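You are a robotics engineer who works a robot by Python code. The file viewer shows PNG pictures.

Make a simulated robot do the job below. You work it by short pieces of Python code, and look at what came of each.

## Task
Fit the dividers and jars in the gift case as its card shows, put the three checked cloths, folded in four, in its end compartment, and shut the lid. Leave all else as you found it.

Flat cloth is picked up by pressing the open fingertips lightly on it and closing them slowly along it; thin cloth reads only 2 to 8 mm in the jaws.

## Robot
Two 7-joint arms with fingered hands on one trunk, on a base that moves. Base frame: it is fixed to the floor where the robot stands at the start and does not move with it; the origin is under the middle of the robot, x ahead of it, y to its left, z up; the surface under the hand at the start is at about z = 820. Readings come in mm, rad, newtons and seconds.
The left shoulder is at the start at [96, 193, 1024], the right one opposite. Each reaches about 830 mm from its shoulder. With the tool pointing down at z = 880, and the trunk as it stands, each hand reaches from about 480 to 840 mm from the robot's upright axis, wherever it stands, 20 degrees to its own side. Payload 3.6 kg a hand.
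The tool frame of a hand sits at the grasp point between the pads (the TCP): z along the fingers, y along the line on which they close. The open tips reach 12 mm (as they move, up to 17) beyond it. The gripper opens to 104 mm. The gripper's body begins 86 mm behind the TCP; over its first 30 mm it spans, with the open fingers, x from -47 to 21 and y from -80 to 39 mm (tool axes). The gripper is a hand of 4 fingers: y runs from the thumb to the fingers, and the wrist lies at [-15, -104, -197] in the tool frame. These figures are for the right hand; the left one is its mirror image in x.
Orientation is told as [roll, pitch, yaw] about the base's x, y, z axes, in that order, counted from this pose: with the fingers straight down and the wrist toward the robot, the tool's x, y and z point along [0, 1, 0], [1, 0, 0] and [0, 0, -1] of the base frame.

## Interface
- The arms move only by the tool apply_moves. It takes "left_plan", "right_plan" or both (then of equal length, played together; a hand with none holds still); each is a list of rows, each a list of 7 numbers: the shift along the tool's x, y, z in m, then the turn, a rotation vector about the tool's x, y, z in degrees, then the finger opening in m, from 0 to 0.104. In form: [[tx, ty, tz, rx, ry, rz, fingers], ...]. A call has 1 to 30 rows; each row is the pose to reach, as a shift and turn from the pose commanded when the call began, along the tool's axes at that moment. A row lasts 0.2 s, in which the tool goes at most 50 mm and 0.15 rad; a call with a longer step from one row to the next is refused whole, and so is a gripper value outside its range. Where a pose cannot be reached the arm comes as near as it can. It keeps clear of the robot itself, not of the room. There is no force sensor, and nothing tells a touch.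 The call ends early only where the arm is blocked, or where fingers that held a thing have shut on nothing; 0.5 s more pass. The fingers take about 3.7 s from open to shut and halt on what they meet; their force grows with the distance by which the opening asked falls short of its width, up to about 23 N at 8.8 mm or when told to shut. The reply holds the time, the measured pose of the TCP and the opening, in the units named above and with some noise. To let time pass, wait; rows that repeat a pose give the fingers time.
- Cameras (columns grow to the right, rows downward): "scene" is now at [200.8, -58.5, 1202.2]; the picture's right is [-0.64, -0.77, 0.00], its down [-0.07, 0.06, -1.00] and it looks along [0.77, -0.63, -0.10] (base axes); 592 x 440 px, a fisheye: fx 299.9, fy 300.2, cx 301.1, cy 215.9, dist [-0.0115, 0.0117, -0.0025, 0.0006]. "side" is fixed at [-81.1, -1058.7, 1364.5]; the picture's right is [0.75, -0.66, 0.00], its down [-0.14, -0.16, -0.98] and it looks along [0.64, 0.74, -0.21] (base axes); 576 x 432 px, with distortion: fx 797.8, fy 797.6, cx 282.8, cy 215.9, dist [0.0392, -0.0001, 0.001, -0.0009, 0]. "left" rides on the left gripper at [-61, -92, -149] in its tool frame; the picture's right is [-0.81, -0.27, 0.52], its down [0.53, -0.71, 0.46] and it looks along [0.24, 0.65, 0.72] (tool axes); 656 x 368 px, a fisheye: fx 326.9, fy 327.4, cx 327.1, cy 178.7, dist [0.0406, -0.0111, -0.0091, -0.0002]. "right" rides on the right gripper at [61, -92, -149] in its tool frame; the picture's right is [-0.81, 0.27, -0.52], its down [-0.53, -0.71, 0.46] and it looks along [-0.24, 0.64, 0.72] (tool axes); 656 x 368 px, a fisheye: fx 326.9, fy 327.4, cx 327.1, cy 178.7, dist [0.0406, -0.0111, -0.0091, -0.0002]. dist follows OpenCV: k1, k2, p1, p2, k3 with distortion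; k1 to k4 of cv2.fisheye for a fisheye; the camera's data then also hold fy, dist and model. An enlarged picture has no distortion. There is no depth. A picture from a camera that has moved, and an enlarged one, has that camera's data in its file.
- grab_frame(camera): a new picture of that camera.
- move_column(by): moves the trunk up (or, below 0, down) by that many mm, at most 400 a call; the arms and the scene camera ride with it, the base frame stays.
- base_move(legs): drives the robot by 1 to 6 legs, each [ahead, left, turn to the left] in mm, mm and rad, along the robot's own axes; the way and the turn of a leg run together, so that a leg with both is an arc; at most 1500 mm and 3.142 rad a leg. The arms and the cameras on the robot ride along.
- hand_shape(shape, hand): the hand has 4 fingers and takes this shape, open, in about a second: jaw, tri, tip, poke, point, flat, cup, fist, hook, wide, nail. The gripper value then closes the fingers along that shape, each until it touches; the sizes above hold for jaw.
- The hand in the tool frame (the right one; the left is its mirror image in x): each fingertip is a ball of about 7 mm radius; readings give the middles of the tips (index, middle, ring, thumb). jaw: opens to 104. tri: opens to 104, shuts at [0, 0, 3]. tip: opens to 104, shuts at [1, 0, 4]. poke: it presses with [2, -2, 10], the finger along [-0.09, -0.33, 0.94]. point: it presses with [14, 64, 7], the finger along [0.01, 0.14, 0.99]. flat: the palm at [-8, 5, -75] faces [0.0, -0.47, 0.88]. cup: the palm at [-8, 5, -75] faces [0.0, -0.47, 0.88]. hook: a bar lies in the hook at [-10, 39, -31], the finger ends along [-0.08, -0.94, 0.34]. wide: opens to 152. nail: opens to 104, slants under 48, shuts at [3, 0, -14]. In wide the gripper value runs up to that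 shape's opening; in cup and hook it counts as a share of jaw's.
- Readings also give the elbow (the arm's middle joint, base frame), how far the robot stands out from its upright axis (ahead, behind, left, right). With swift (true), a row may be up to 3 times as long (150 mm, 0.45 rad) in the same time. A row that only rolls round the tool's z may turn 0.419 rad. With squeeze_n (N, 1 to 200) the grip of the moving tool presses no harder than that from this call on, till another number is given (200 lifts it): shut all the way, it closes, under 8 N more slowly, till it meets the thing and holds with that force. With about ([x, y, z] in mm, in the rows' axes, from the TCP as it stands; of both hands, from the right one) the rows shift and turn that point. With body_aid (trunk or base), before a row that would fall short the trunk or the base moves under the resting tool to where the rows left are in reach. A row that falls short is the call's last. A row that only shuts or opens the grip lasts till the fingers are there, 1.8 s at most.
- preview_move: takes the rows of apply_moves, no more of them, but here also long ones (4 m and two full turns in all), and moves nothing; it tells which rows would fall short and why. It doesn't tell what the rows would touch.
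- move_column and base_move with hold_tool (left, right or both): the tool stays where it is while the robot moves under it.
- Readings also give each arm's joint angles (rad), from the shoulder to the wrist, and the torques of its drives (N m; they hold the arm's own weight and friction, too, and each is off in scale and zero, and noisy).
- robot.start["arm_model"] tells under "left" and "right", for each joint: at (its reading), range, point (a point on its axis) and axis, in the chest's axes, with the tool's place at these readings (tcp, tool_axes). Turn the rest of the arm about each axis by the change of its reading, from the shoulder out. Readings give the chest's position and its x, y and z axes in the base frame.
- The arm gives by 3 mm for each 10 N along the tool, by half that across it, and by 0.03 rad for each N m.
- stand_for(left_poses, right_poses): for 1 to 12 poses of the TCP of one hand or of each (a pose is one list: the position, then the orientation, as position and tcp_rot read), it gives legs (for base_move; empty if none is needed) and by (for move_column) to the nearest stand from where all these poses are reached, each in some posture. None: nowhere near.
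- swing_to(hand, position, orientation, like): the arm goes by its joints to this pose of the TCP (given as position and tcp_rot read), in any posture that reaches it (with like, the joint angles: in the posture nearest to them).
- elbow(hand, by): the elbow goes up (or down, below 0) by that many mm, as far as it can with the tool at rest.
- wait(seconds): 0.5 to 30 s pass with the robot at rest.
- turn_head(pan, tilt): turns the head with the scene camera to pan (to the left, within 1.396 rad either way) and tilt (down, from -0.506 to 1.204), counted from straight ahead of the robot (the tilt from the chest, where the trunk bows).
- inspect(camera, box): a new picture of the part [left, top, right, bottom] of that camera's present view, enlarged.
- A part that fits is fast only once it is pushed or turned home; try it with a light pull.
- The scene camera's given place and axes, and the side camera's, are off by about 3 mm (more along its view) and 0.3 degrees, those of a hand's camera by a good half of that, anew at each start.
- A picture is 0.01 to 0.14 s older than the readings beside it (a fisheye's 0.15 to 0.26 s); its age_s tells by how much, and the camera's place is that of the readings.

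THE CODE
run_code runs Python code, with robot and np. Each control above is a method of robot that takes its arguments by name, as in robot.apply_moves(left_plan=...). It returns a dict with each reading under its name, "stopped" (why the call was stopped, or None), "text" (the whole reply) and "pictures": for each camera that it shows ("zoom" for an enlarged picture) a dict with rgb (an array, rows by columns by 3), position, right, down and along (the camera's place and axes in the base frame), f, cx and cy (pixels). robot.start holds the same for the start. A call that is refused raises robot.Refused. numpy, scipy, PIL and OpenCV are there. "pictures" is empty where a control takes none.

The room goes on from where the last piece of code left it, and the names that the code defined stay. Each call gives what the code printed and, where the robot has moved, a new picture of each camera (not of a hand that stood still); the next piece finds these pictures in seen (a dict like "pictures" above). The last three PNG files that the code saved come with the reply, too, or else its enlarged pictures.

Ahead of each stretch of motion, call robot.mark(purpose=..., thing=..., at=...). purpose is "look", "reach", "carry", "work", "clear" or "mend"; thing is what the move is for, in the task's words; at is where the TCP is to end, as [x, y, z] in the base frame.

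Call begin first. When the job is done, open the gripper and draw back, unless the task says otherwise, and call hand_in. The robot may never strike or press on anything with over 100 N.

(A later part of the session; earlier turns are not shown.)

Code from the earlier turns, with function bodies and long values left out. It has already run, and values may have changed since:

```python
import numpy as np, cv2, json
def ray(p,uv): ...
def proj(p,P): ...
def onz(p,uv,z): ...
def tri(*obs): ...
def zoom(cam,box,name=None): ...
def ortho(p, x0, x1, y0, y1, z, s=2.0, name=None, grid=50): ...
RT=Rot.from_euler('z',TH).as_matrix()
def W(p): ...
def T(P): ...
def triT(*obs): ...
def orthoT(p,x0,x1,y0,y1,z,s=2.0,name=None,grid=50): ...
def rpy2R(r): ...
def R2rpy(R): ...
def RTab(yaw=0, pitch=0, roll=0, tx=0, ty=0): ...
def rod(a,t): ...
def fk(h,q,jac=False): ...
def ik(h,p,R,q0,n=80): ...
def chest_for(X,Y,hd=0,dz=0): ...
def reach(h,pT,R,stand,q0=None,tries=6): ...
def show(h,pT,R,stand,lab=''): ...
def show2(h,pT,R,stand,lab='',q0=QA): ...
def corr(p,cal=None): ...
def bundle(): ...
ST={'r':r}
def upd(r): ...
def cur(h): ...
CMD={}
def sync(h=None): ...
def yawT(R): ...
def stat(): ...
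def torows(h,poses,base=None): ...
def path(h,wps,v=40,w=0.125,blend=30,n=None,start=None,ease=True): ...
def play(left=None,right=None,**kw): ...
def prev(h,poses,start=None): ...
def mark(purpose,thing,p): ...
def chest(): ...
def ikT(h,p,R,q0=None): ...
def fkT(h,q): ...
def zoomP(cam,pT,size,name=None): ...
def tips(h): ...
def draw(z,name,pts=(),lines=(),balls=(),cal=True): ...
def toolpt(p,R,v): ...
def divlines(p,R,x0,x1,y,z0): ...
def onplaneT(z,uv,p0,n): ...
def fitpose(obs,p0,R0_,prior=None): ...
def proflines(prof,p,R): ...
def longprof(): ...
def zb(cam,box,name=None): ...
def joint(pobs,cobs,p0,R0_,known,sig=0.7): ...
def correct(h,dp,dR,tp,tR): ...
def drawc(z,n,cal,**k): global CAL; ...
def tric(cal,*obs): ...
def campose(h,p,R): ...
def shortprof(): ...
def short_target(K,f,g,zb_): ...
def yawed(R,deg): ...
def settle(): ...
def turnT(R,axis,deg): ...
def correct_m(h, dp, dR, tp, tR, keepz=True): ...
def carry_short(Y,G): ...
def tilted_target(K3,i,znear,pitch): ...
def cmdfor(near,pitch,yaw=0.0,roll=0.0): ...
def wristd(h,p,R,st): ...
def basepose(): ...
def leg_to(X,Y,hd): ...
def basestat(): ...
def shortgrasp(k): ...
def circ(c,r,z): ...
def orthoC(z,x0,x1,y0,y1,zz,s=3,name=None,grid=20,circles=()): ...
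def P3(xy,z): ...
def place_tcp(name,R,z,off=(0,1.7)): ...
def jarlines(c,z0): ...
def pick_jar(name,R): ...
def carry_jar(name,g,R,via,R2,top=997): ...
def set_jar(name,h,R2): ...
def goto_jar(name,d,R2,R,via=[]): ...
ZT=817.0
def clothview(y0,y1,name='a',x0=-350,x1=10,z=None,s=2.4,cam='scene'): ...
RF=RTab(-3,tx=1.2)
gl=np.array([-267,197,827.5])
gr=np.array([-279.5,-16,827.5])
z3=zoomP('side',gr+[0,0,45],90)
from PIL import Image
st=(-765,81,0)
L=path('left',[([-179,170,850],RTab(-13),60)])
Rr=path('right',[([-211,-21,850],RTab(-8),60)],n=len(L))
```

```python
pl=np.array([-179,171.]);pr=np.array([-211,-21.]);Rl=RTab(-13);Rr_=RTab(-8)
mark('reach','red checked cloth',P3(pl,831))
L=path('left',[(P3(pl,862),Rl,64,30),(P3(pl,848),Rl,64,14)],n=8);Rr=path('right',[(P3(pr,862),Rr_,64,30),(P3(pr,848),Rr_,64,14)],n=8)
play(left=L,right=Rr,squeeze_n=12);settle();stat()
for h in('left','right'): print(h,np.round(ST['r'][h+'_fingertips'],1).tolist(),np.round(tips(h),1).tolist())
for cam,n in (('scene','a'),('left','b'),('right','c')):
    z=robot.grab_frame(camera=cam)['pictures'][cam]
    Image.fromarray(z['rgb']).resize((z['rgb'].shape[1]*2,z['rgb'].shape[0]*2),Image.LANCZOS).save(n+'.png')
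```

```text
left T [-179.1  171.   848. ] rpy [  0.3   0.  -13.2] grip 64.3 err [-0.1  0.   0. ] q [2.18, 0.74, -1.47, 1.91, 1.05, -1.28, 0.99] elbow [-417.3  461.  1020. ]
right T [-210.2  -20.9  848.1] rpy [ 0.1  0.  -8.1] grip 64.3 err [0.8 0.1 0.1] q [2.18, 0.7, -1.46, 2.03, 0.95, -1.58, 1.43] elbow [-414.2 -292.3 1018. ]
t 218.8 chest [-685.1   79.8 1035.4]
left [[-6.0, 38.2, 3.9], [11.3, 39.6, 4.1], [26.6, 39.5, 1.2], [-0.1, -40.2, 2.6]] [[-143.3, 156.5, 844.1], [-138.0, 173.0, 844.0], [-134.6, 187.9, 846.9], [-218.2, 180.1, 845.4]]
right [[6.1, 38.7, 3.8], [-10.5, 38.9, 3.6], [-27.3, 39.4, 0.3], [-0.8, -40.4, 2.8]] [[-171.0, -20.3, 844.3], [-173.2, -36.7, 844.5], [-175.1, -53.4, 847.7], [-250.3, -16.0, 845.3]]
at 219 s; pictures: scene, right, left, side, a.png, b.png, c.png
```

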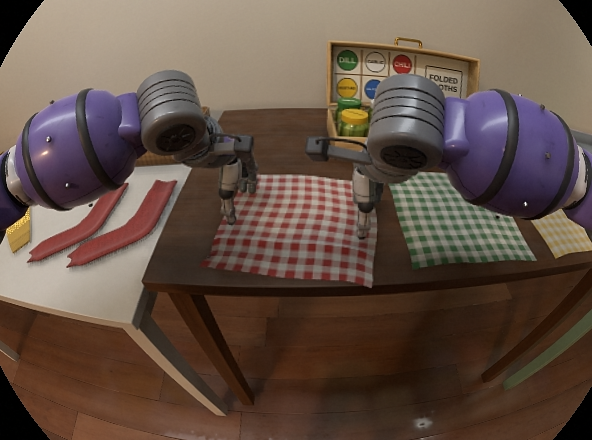

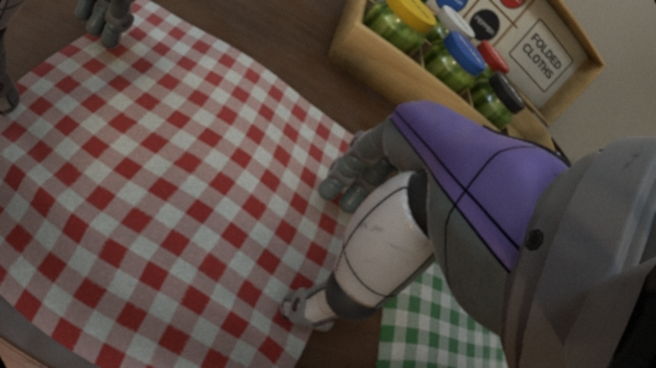

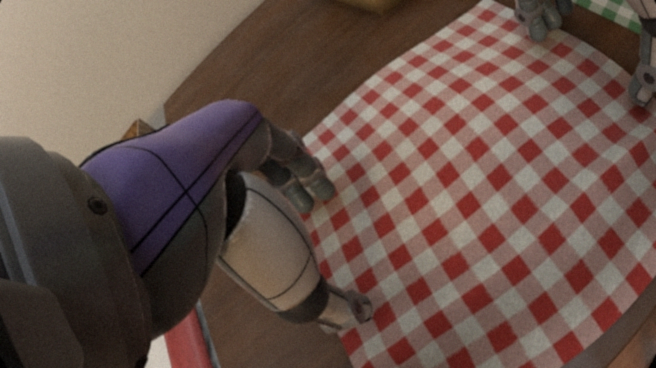

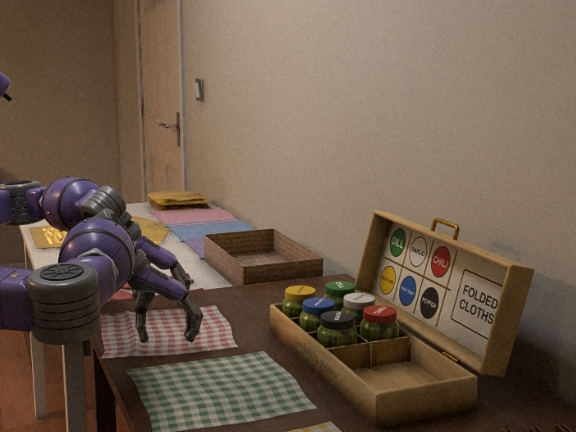

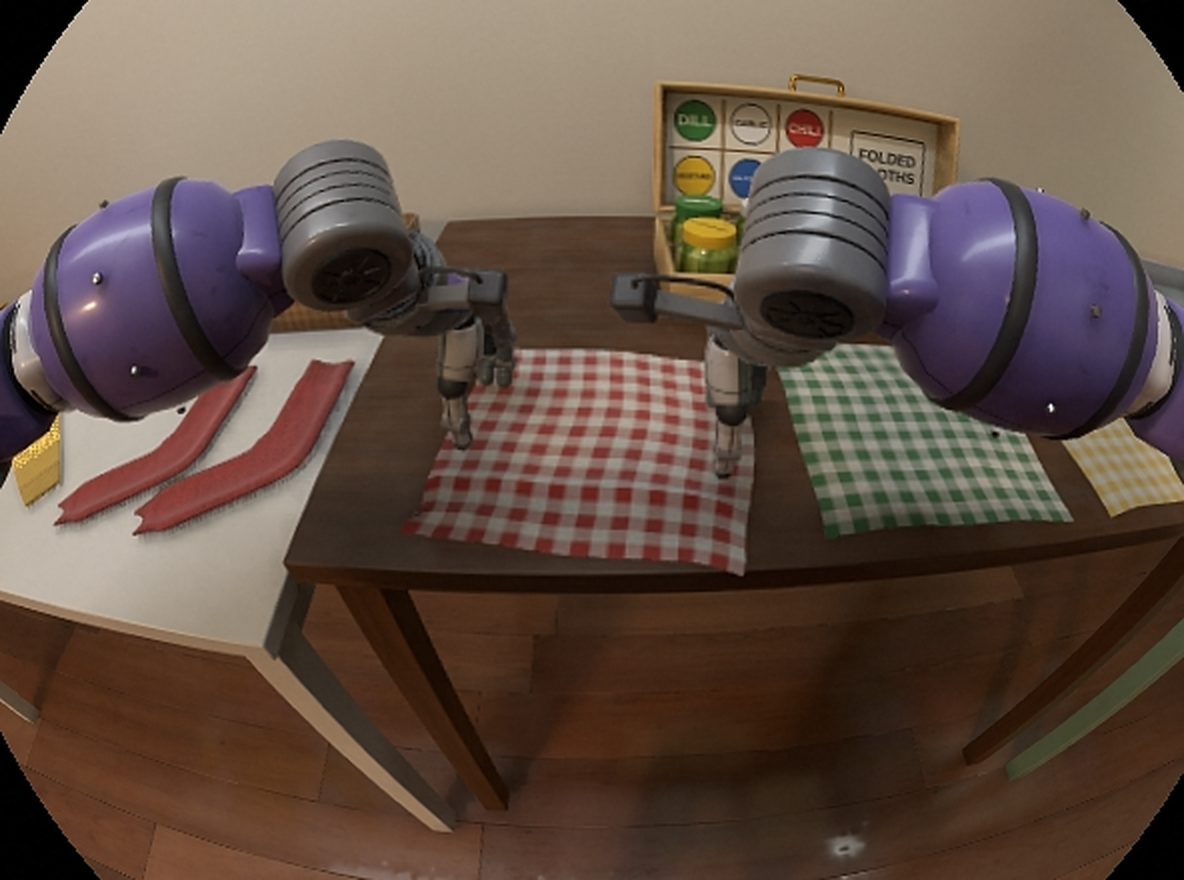

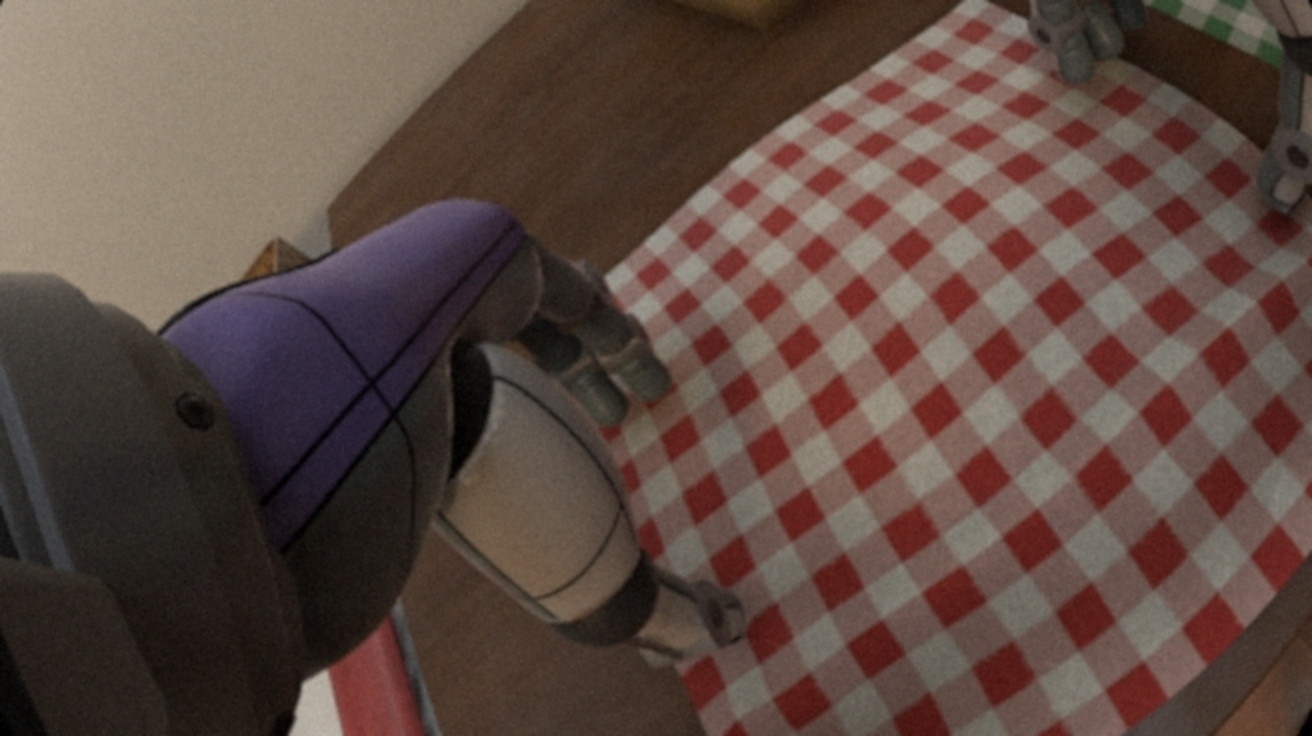

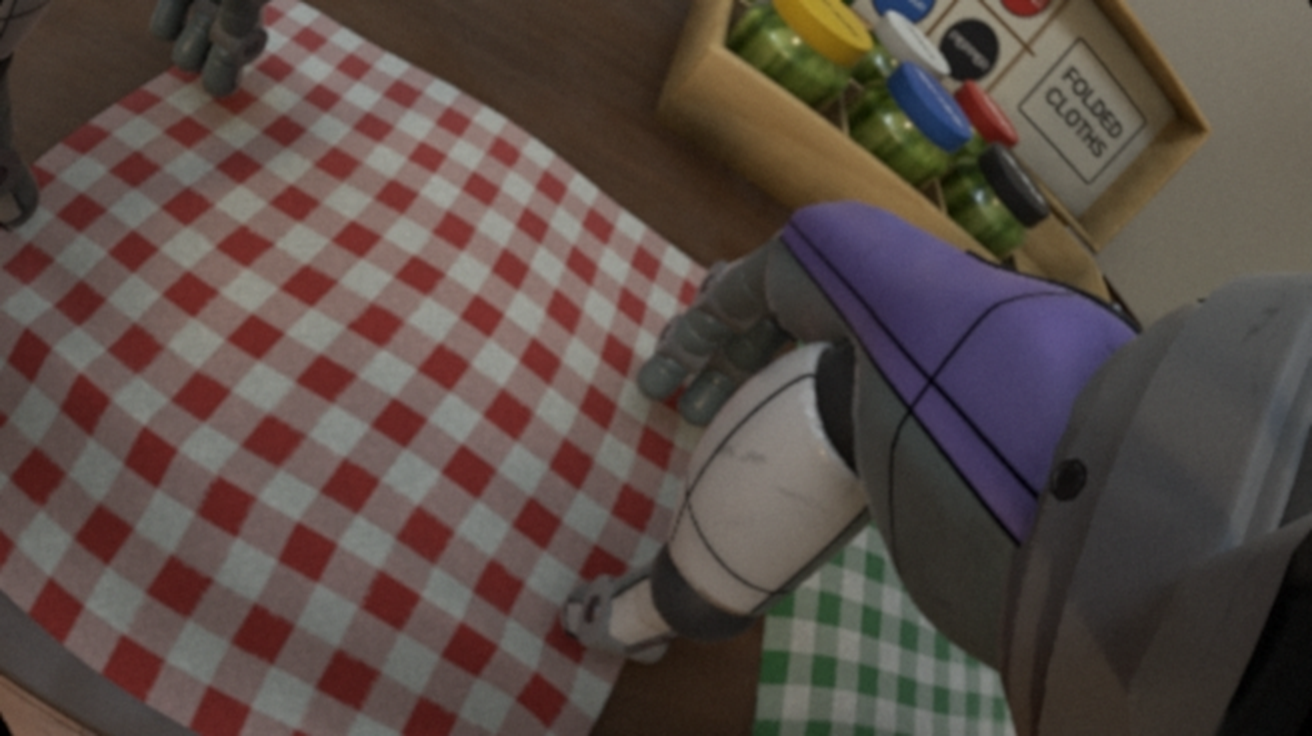

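```python
pl=np.array([-180,166.]);pr=np.array([-211,-17.]);Rl=RTab(-13,-0.8);Rr_=RTab(-8,-0.8)
zc=829.3
L=path('left',[(P3(pl,837),Rl,64,9),(P3(pl,zc),Rl,64,5)],n=5);Rr=path('right',[(P3(pr,837),Rr_,64,9),(P3(pr,zc),Rr_,64,5)],n=5)
play(left=L,right=Rr);stat()
mark('work','red checked cloth',P3(pl,zc))
gs=[52,40,28,16,0]
play(left=[(P3(pl,zc),Rl,g) for g in gs],right=[(P3(pr,zc),Rr_,g) for g in gs],squeeze_n=12);stat()
for h in('left','right'): print(h,np.round(ST['r'][h+'_fingertips'],1).tolist())
def look3(cams=('scene','left','right'),k=2):
    for cam,n in zip(cams,'abc'):
        z=robot.grab_frame(camera=cam)['pictures'][cam]
        Image.fromarray(z['rgb']).resize((z['rgb'].shape[1]*k,z['rgb'].shape[0]*k),Image.LANCZOS).save(n+'.png')
look3()
```

```text
left T [-179.5  166.2  832.3] rpy [  0.   -1.2 -13.1] grip 64.0 err [0.5 0.2 3. ] q [2.15, 0.74, -1.48, 1.92, 0.98, -1.26, 1.03] elbow [-417.3  461.  1010. ]
right T [-209.8  -16.2  832.2] rpy [ 0.4 -0.9 -8.1] grip 64.0 err [1.2 0.8 2.9] q [2.14, 0.69, -1.48, 2.04, 0.89, -1.57, 1.46] elbow [-412.6 -290.7 1008. ]
t 219.9 chest [-685.6   79.8 1035.6]
left T [-179.8  166.4  830.2] rpy [  0.   -1.2 -13.1] grip 15.8 err [0.2 0.4 0.9] q [2.14, 0.74, -1.48, 1.92, 0.98, -1.25, 1.03] elbow [-417.3  461.  1009. ]
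right T [-210.3  -16.5  830.1] rpy [ 0.2 -1.  -8.1] grip 17.2 err [0.7 0.5 0.8] q [2.14, 0.69, -1.48, 2.04, 0.88, -1.57, 1.46] elbow [-412.6 -290.7 1007. ]
t 222.4 chest [-685.3   79.8 1035.4]
left [[-5.9, 8.9, 2.3], [11.2, 16.7, 2.4], [28.0, 13.3, -0.5], [-1.6, -2.6, -0.5]]
right [[6.3, 11.0, 2.2], [-11.2, 12.9, 2.1], [-27.6, 11.9, 0.3], [1.0, -5.2, -1.1]]
at 223 s; pictures: scene, right, left, side, a.png, b.png, c.png
```

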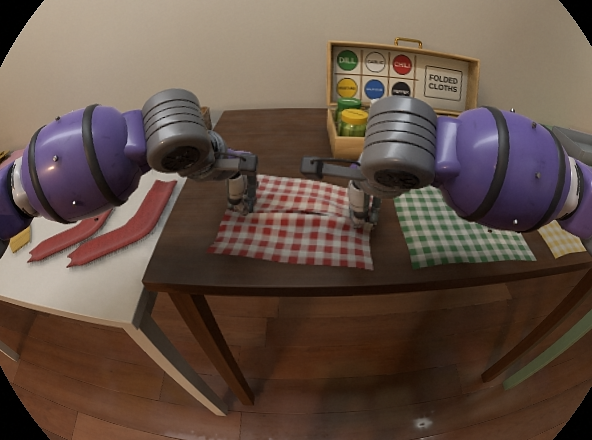

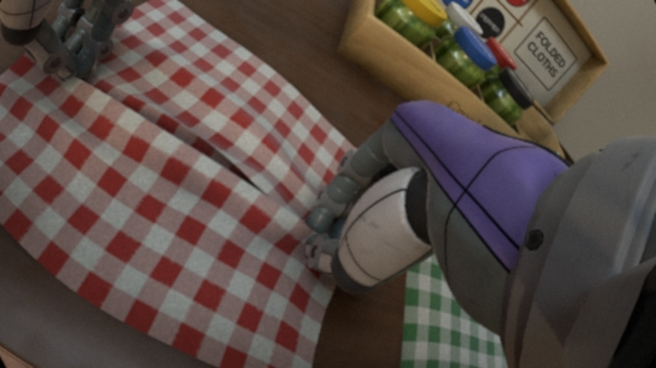

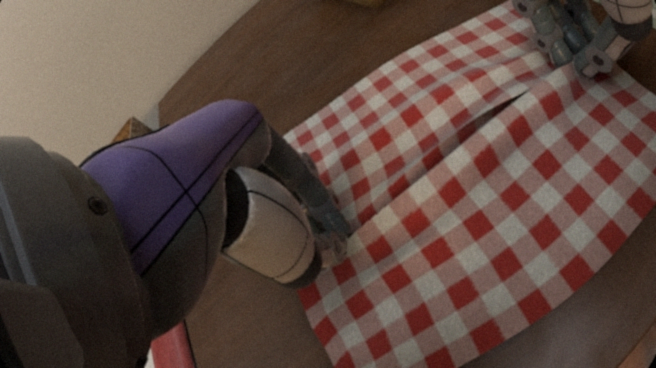

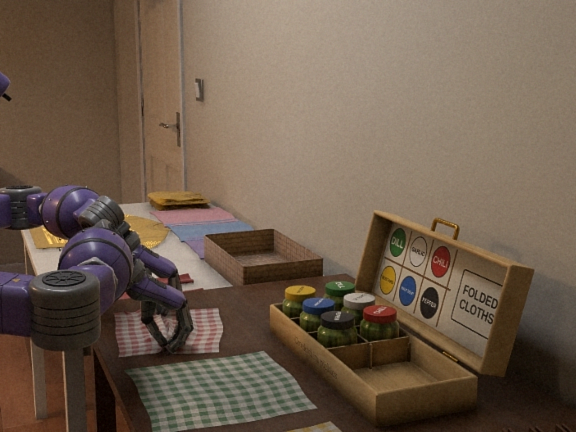

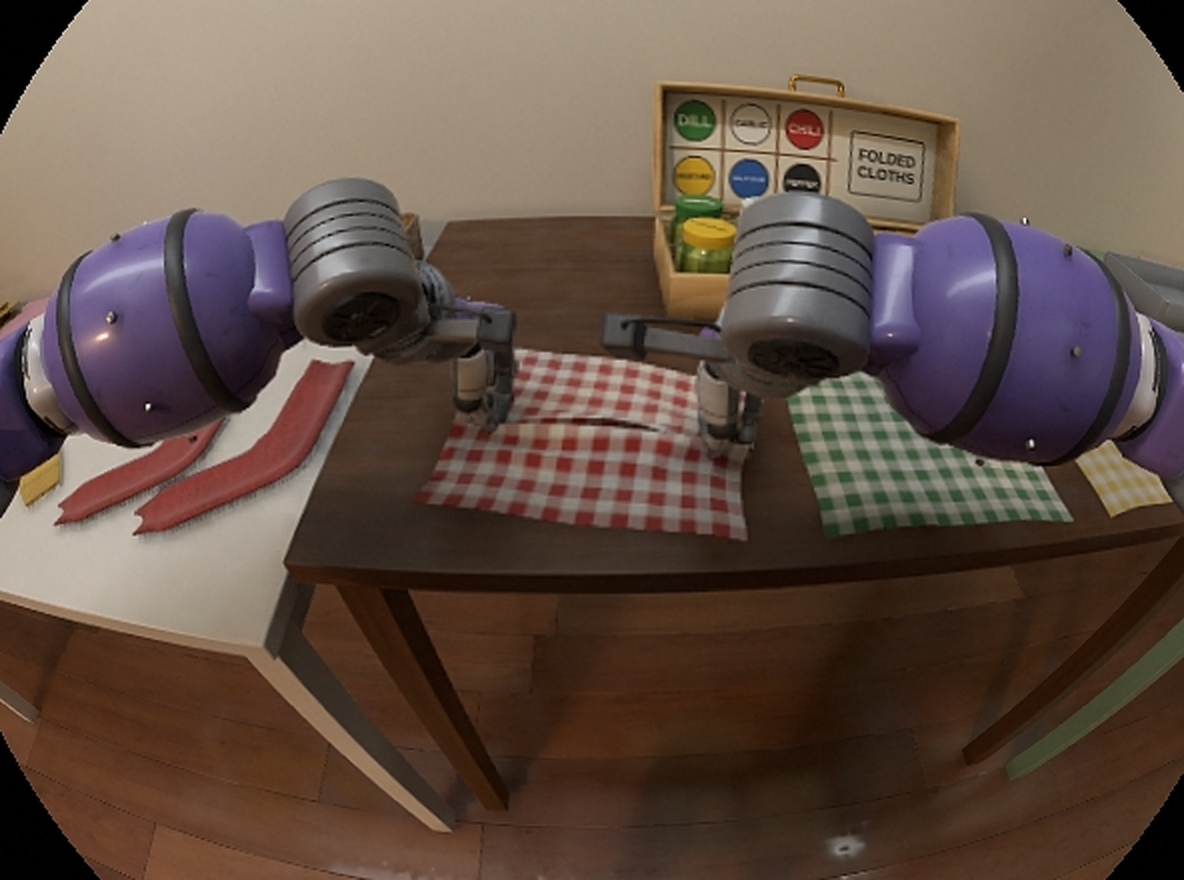

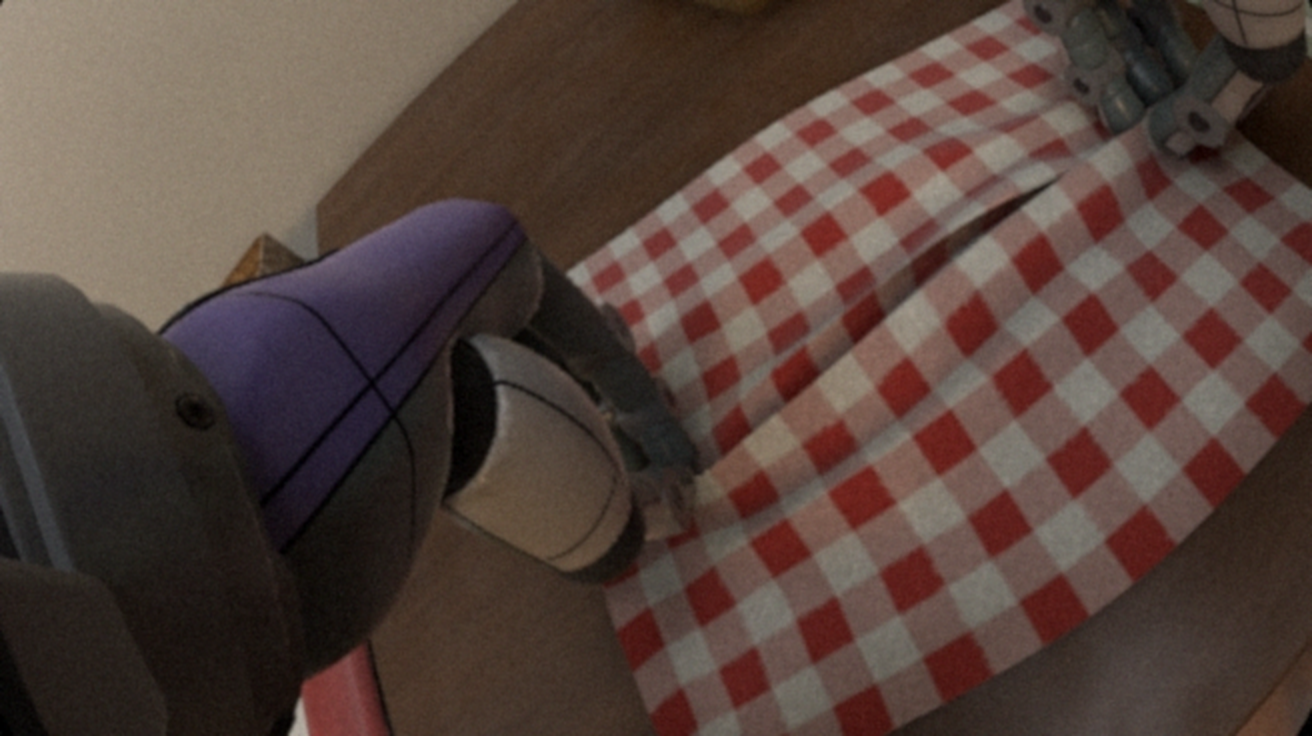

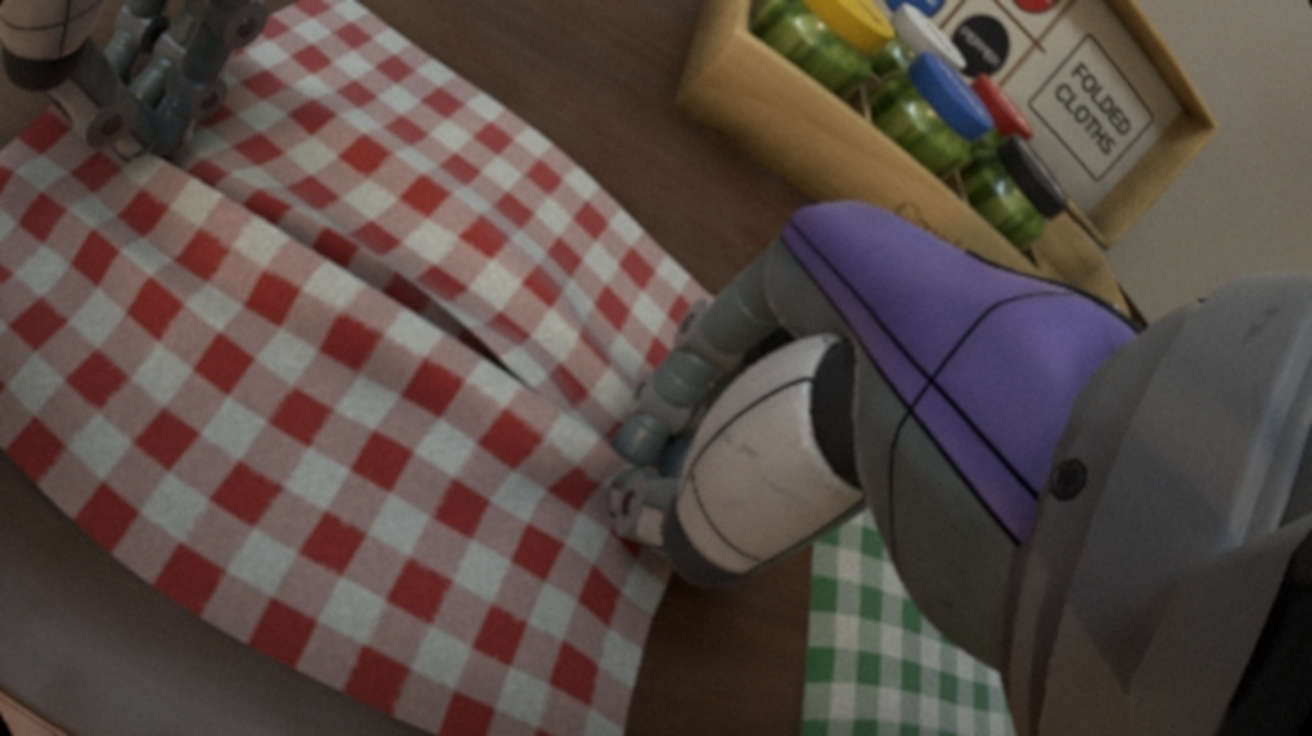

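```python
zoomP('side',[-205,10,835],100,'a')
zoomP('left',[-211,-17,830],130,'b')
zoomP('right',[-180,166,830],130,'c')
```

```text
at 223 s; pictures: a.png, b.png, c.png
```

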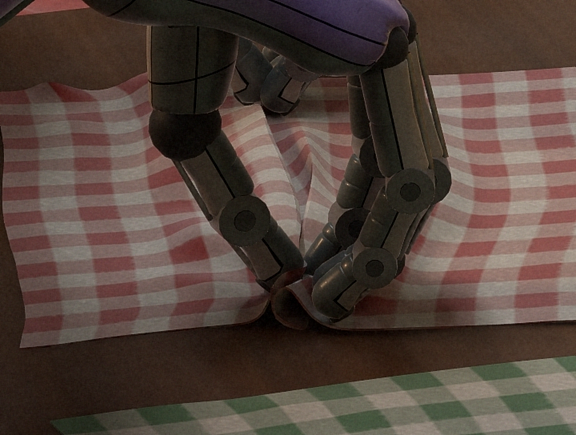

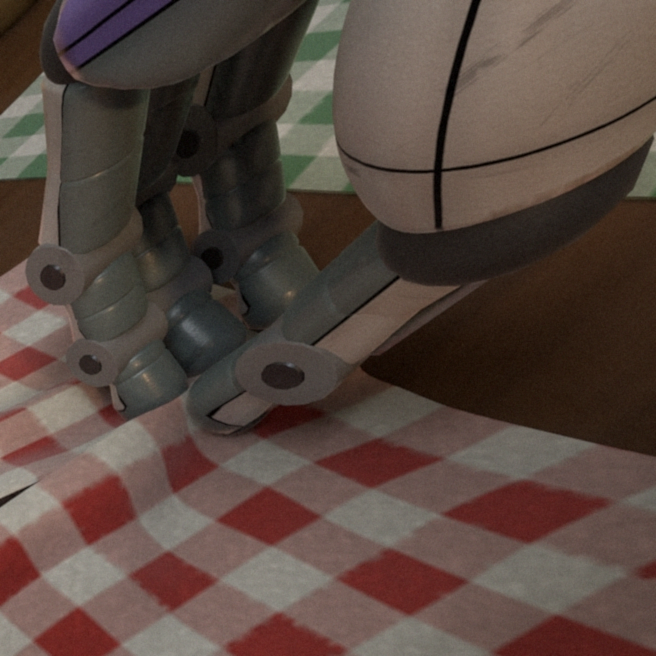

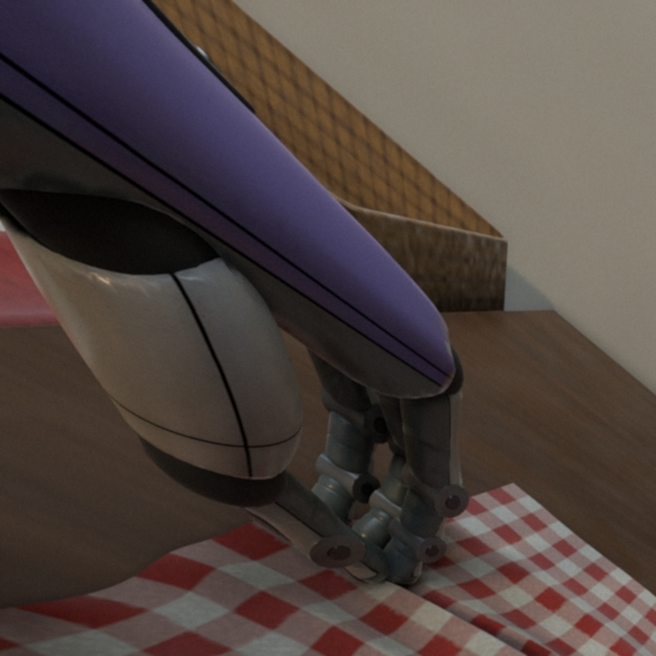

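```python
mark('work','red checked cloth',[-170,170,935])
L=path('left',[(P3(pl,845),Rl,0,6),(P3(pl,872),Rl,0,12)],n=7);Rr=path('right',[(P3(pr,845),Rr_,0,6),(P3(pr,872),Rr_,0,12)],n=7)
try:
    play(left=L,right=Rr)
except RuntimeError: print(ST['r']['stopped'])
stat()
for h in('left','right'): print(h,np.round(ST['r'][h+'_fingertips'],1).tolist())
zoomP('side',[-205,10,850],150,'a')
zoomP('left',[-211,-17,860],200,'b')
zoomP('right',[-180,166,860],200,'c')
```

```text
STOPPED: stopped in row 5 (left hand): the held thing left the tool; the commanded pose is now the measured one
left T [-180.   166.1  857.3] rpy [ -0.   -1.1 -13.1] grip 0.0 err [0. 0. 0.] q [2.2, 0.74, -1.47, 1.92, 1.04, -1.28, 1.01] elbow [-417.  460. 1025.]
right T [-210.9  -16.4  856.7] rpy [ 0.3 -1.  -8.1] grip 6.9 err [0. 0. 0.] q [2.2, 0.69, -1.46, 2.04, 0.95, -1.59, 1.45] elbow [-411.7 -290.4 1024. ]
t 224.5 chest [-685.3   79.8 1036.1]
stopped in row 5 (left hand): the held thing left the tool; the commanded pose is now the measured one
left T [-180.   166.1  857.3] rpy [ -0.   -1.1 -13.1] grip 0.0 err [0. 0. 0.] q [2.2, 0.74, -1.47, 1.92, 1.04, -1.28, 1.01] elbow [-417.  460. 1025.]
right T [-210.9  -16.4  856.7] rpy [ 0.3 -1.  -8.1] grip 6.9 err [0. 0. 0.] q [2.2, 0.69, -1.46, 2.04, 0.95, -1.59, 1.45] elbow [-411.7 -290.4 1024. ]
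t 224.5 chest [-685.3   79.8 1036.1]
left [[-6.1, 5.1, 4.0], [10.6, 6.5, 3.0], [27.6, 3.2, 0.5], [0.8, -3.9, 2.9]]
right [[6.0, 9.7, 3.1], [-10.6, 8.0, 2.8], [-26.9, 5.3, 0.1], [0.7, -4.0, 0.2]]
at 224 s; pictures: scene, right, left, side, a.png, b.png, c.png
```

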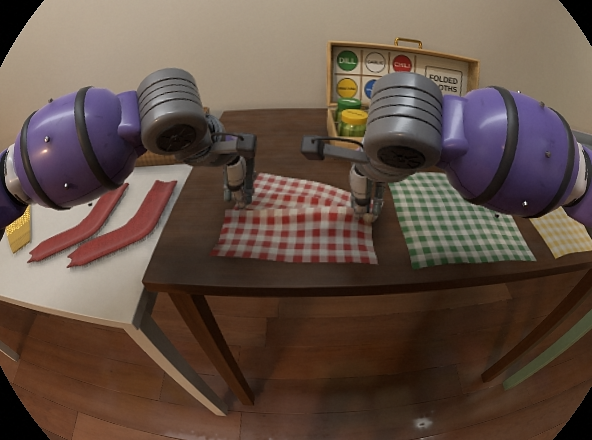

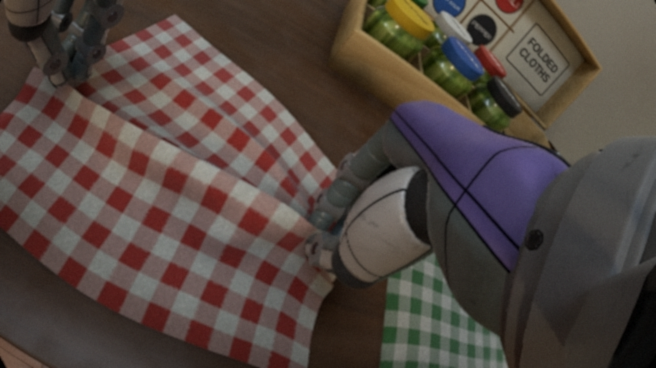

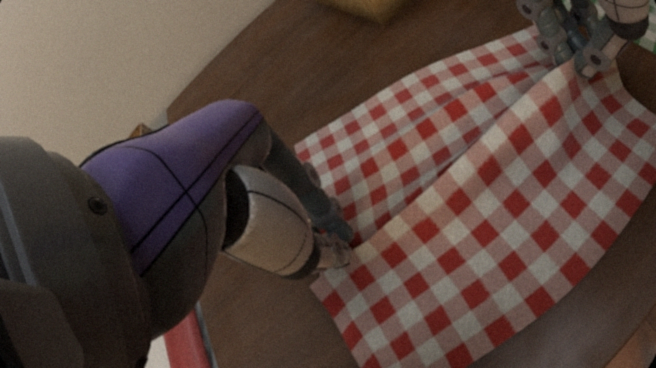

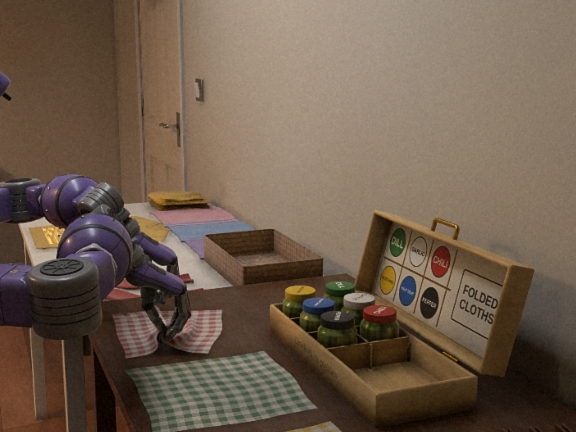

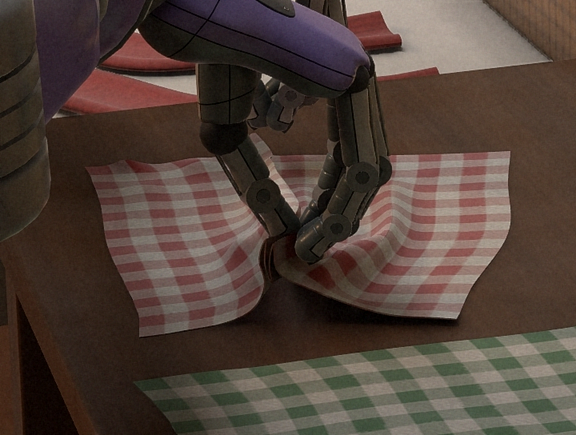

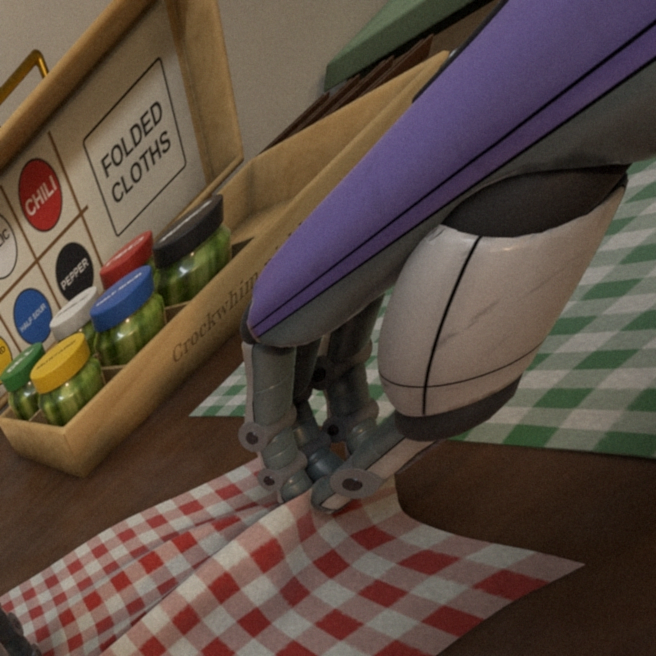

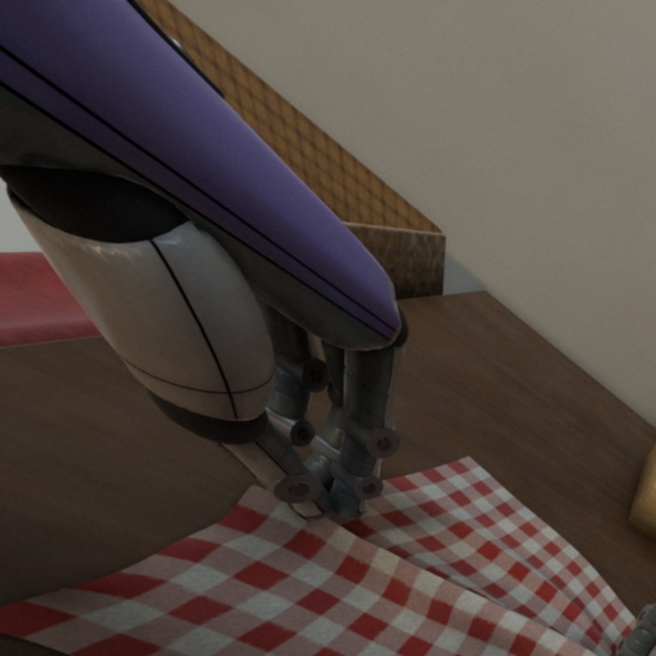

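```python
za=zoomP('scene',[-180,166,840],90,'a')
zb_=zoomP('right',[-180,166,840],110,'b')
zc_=zoomP('left',[-180,166,840],160,'c')
```

```text
at 224 s; pictures: a.png, b.png, c.png
```

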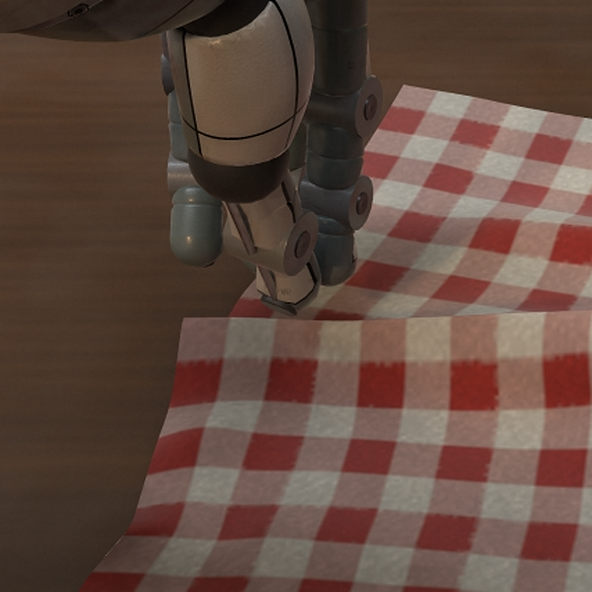

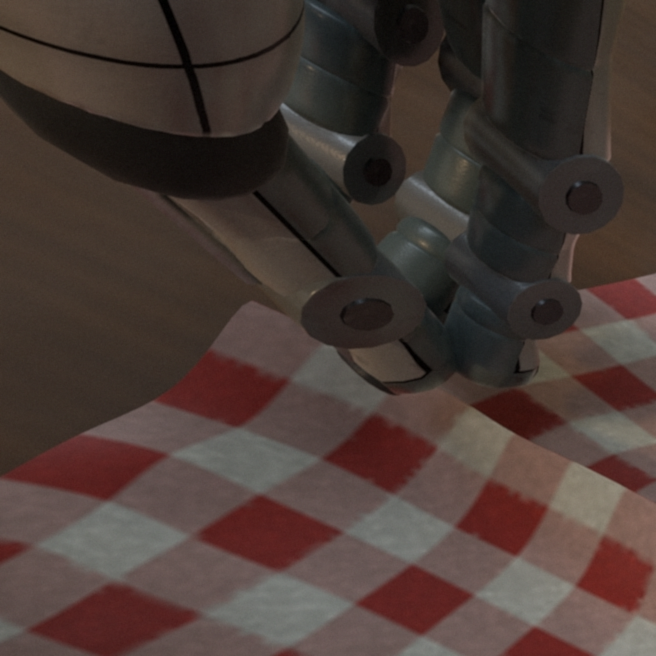

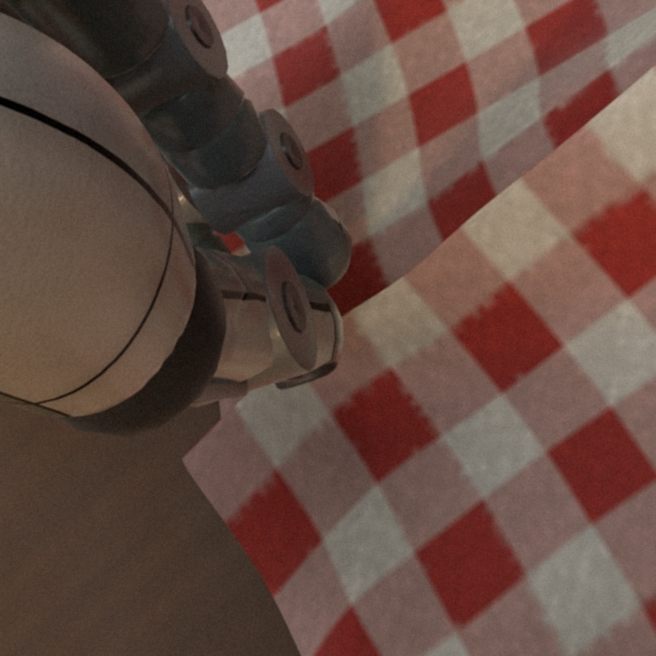

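```python
X,e=tri((corr(za),(183,318)),(corr(zb_),(250,301)),(corr(zc_),(183,459)));print('crest end',T(X).round(1),e)
X,e=tri((corr(za),(336,320)),(corr(zc_),(378,295)));print('crest 2',T(X).round(1),e)
X,e=tri((corr(za),(428,318)),(corr(zc_),(497,192)),(corr(zb_),(497,425)));print('crest 3',T(X).round(1),e)
X,e=tri((corr(za),(520,314)),(corr(zc_),(625,92)),(corr(zb_),(605,475)));print('crest 4',T(X).round(1),e)
X,e=tri((corr(za),(293,380)),(corr(zc_),(388,425)),(corr(zb_),(382,452)));print('dark',T(X).round(1),e)
X,e=tri((corr(za),(271,452)),(corr(zc_),(472,565)),(corr(zb_),(267,533)));print('dark n',T(X).round(1),e)
print(np.round(tips('left'),1));print(np.round(tips('right'),1))
zoomP('side',[-205,-10,840],70,'a')
zoomP('scene',[-195,75,830],200,'b')
```

```text
crest end [-176.9  199.9  830.8] [2.5, 1.8, 0.7]
crest 2 [-174.5  158.6  825.1] [0.1, 0.1]
crest 3 [-199.8  133.3  857.5] [9.1, 4.6, 7.6]
crest 4 [-204.   111.9  862.5] [10.3, 4.0, 8.9]
dark [-190.9  170.3  820.4] [2.3, 0.3, 2.2]
dark n [-215.5  172.5  817.6] [1.8, 0.1, 1.8]
[[-176.4  159.   853.4]
 [-171.2  175.   854.4]
 [-170.6  192.3  856.9]
 [-183.6  167.8  854.3]]
[[-200.4  -11.9  853.8]
 [-204.4  -28.   854. ]
 [-209.5  -43.8  856.6]
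 [-214.8  -15.2  856.4]]
at 224 s; pictures: a.png, b.png
```

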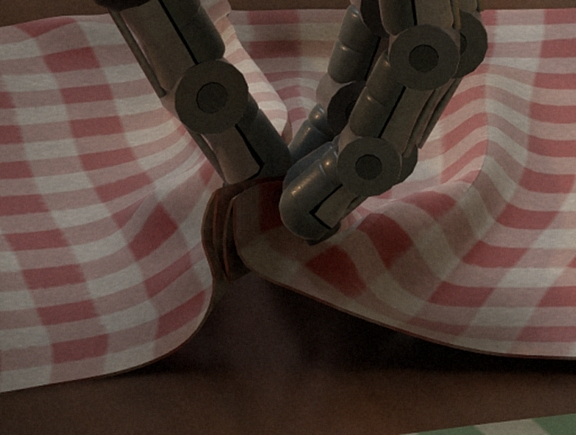

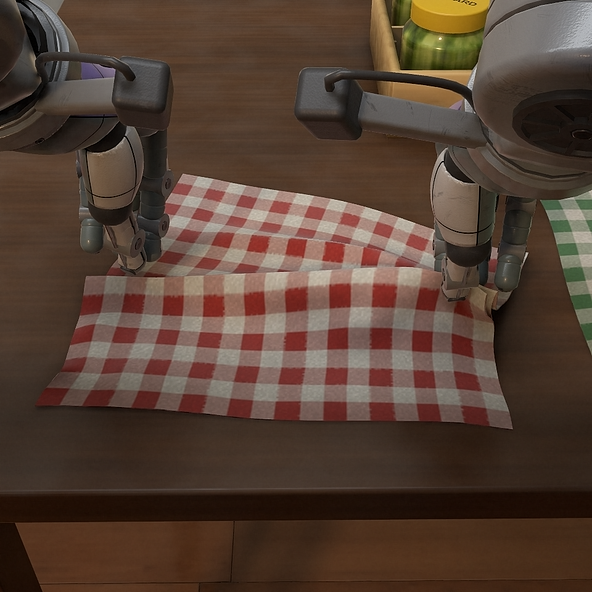

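```python
sync()
mark('mend','red checked cloth',[-190,-15,885])
pL,RL,_=CMD['left'];pR,RR,_=CMD['right']
CMD['right']=(pR,RR,0);CMD['left']=(pL,RL,0)
Rr=[(pR+[0,0,-6],RR,0),(pR+[0,0,-12],RR,20),(pR+[0,0,-14],RR,40),(pR+[0,0,-14],RR,40),(pR+[0,0,-12],RR,58)]
Rr+=path('right',[(pR+[0,0,5],RR,58,12),([-190,-18,885],RTab(-2,-28),58,20)],start=Rr[-1])
L=path('left',[([-180,185,885],RTab(-2,-28),58,20)],n=len(Rr))
play(left=L,right=Rr);stat()
upd(robot.base_move(legs=[leg_to(-862,85,0)]));sync();basestat();settle();stat()
clothview(-120,300,name='a',x0=-370,x1=-10)
for cam,n in (('left','b'),('right','c')):
    z=robot.grab_frame(camera=cam)['pictures'][cam];z['cam']=cam
    orthoC(z,-370,-10,-120,300,ZT+2,2.4,n,grid=25)
```

```text
left T [-179.6  184.8  885.1] rpy [ -0.1 -27.9  -2.1] grip 57.8 err [ 0.4 -0.2  0.1] q [2.12, 0.85, -1.51, 2.25, 0.39, -1.4, 1.46] elbow [-439.8  485.9 1004. ]
right T [-190.2  -17.9  884.9] rpy [  0.2 -28.2  -2.2] grip 56.9 err [-0.2  0.1 -0.1] q [2.16, 0.77, -1.57, 2.27, 0.39, -1.53, 1.56] elbow [-427.8 -310.9 1012. ]
t 227.3 chest [-685.1   79.8 1035.5]
base T [-862.6   85.3] hd 0.1
left T [-278.6  195.   884.9] rpy [ -0.1 -27.9  -1.6] grip 57.8 err [-0.1  0.1 -0.3] q [2.12, 0.85, -1.51, 2.25, 0.39, -1.4, 1.46] elbow [-541.2  493.9 1003. ]
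right T [-287.    -7.8  885. ] rpy [  0.2 -28.1  -1.7] grip 56.9 err [-0.   0.1 -0.2] q [2.16, 0.77, -1.57, 2.27, 0.39, -1.53, 1.56] elbow [-521.9 -302.5 1012. ]
t 229.3 chest [-782.7   85.4 1035.5]
at 229 s; pictures: scene, right, left, side, a.png, b.png, c.png
```

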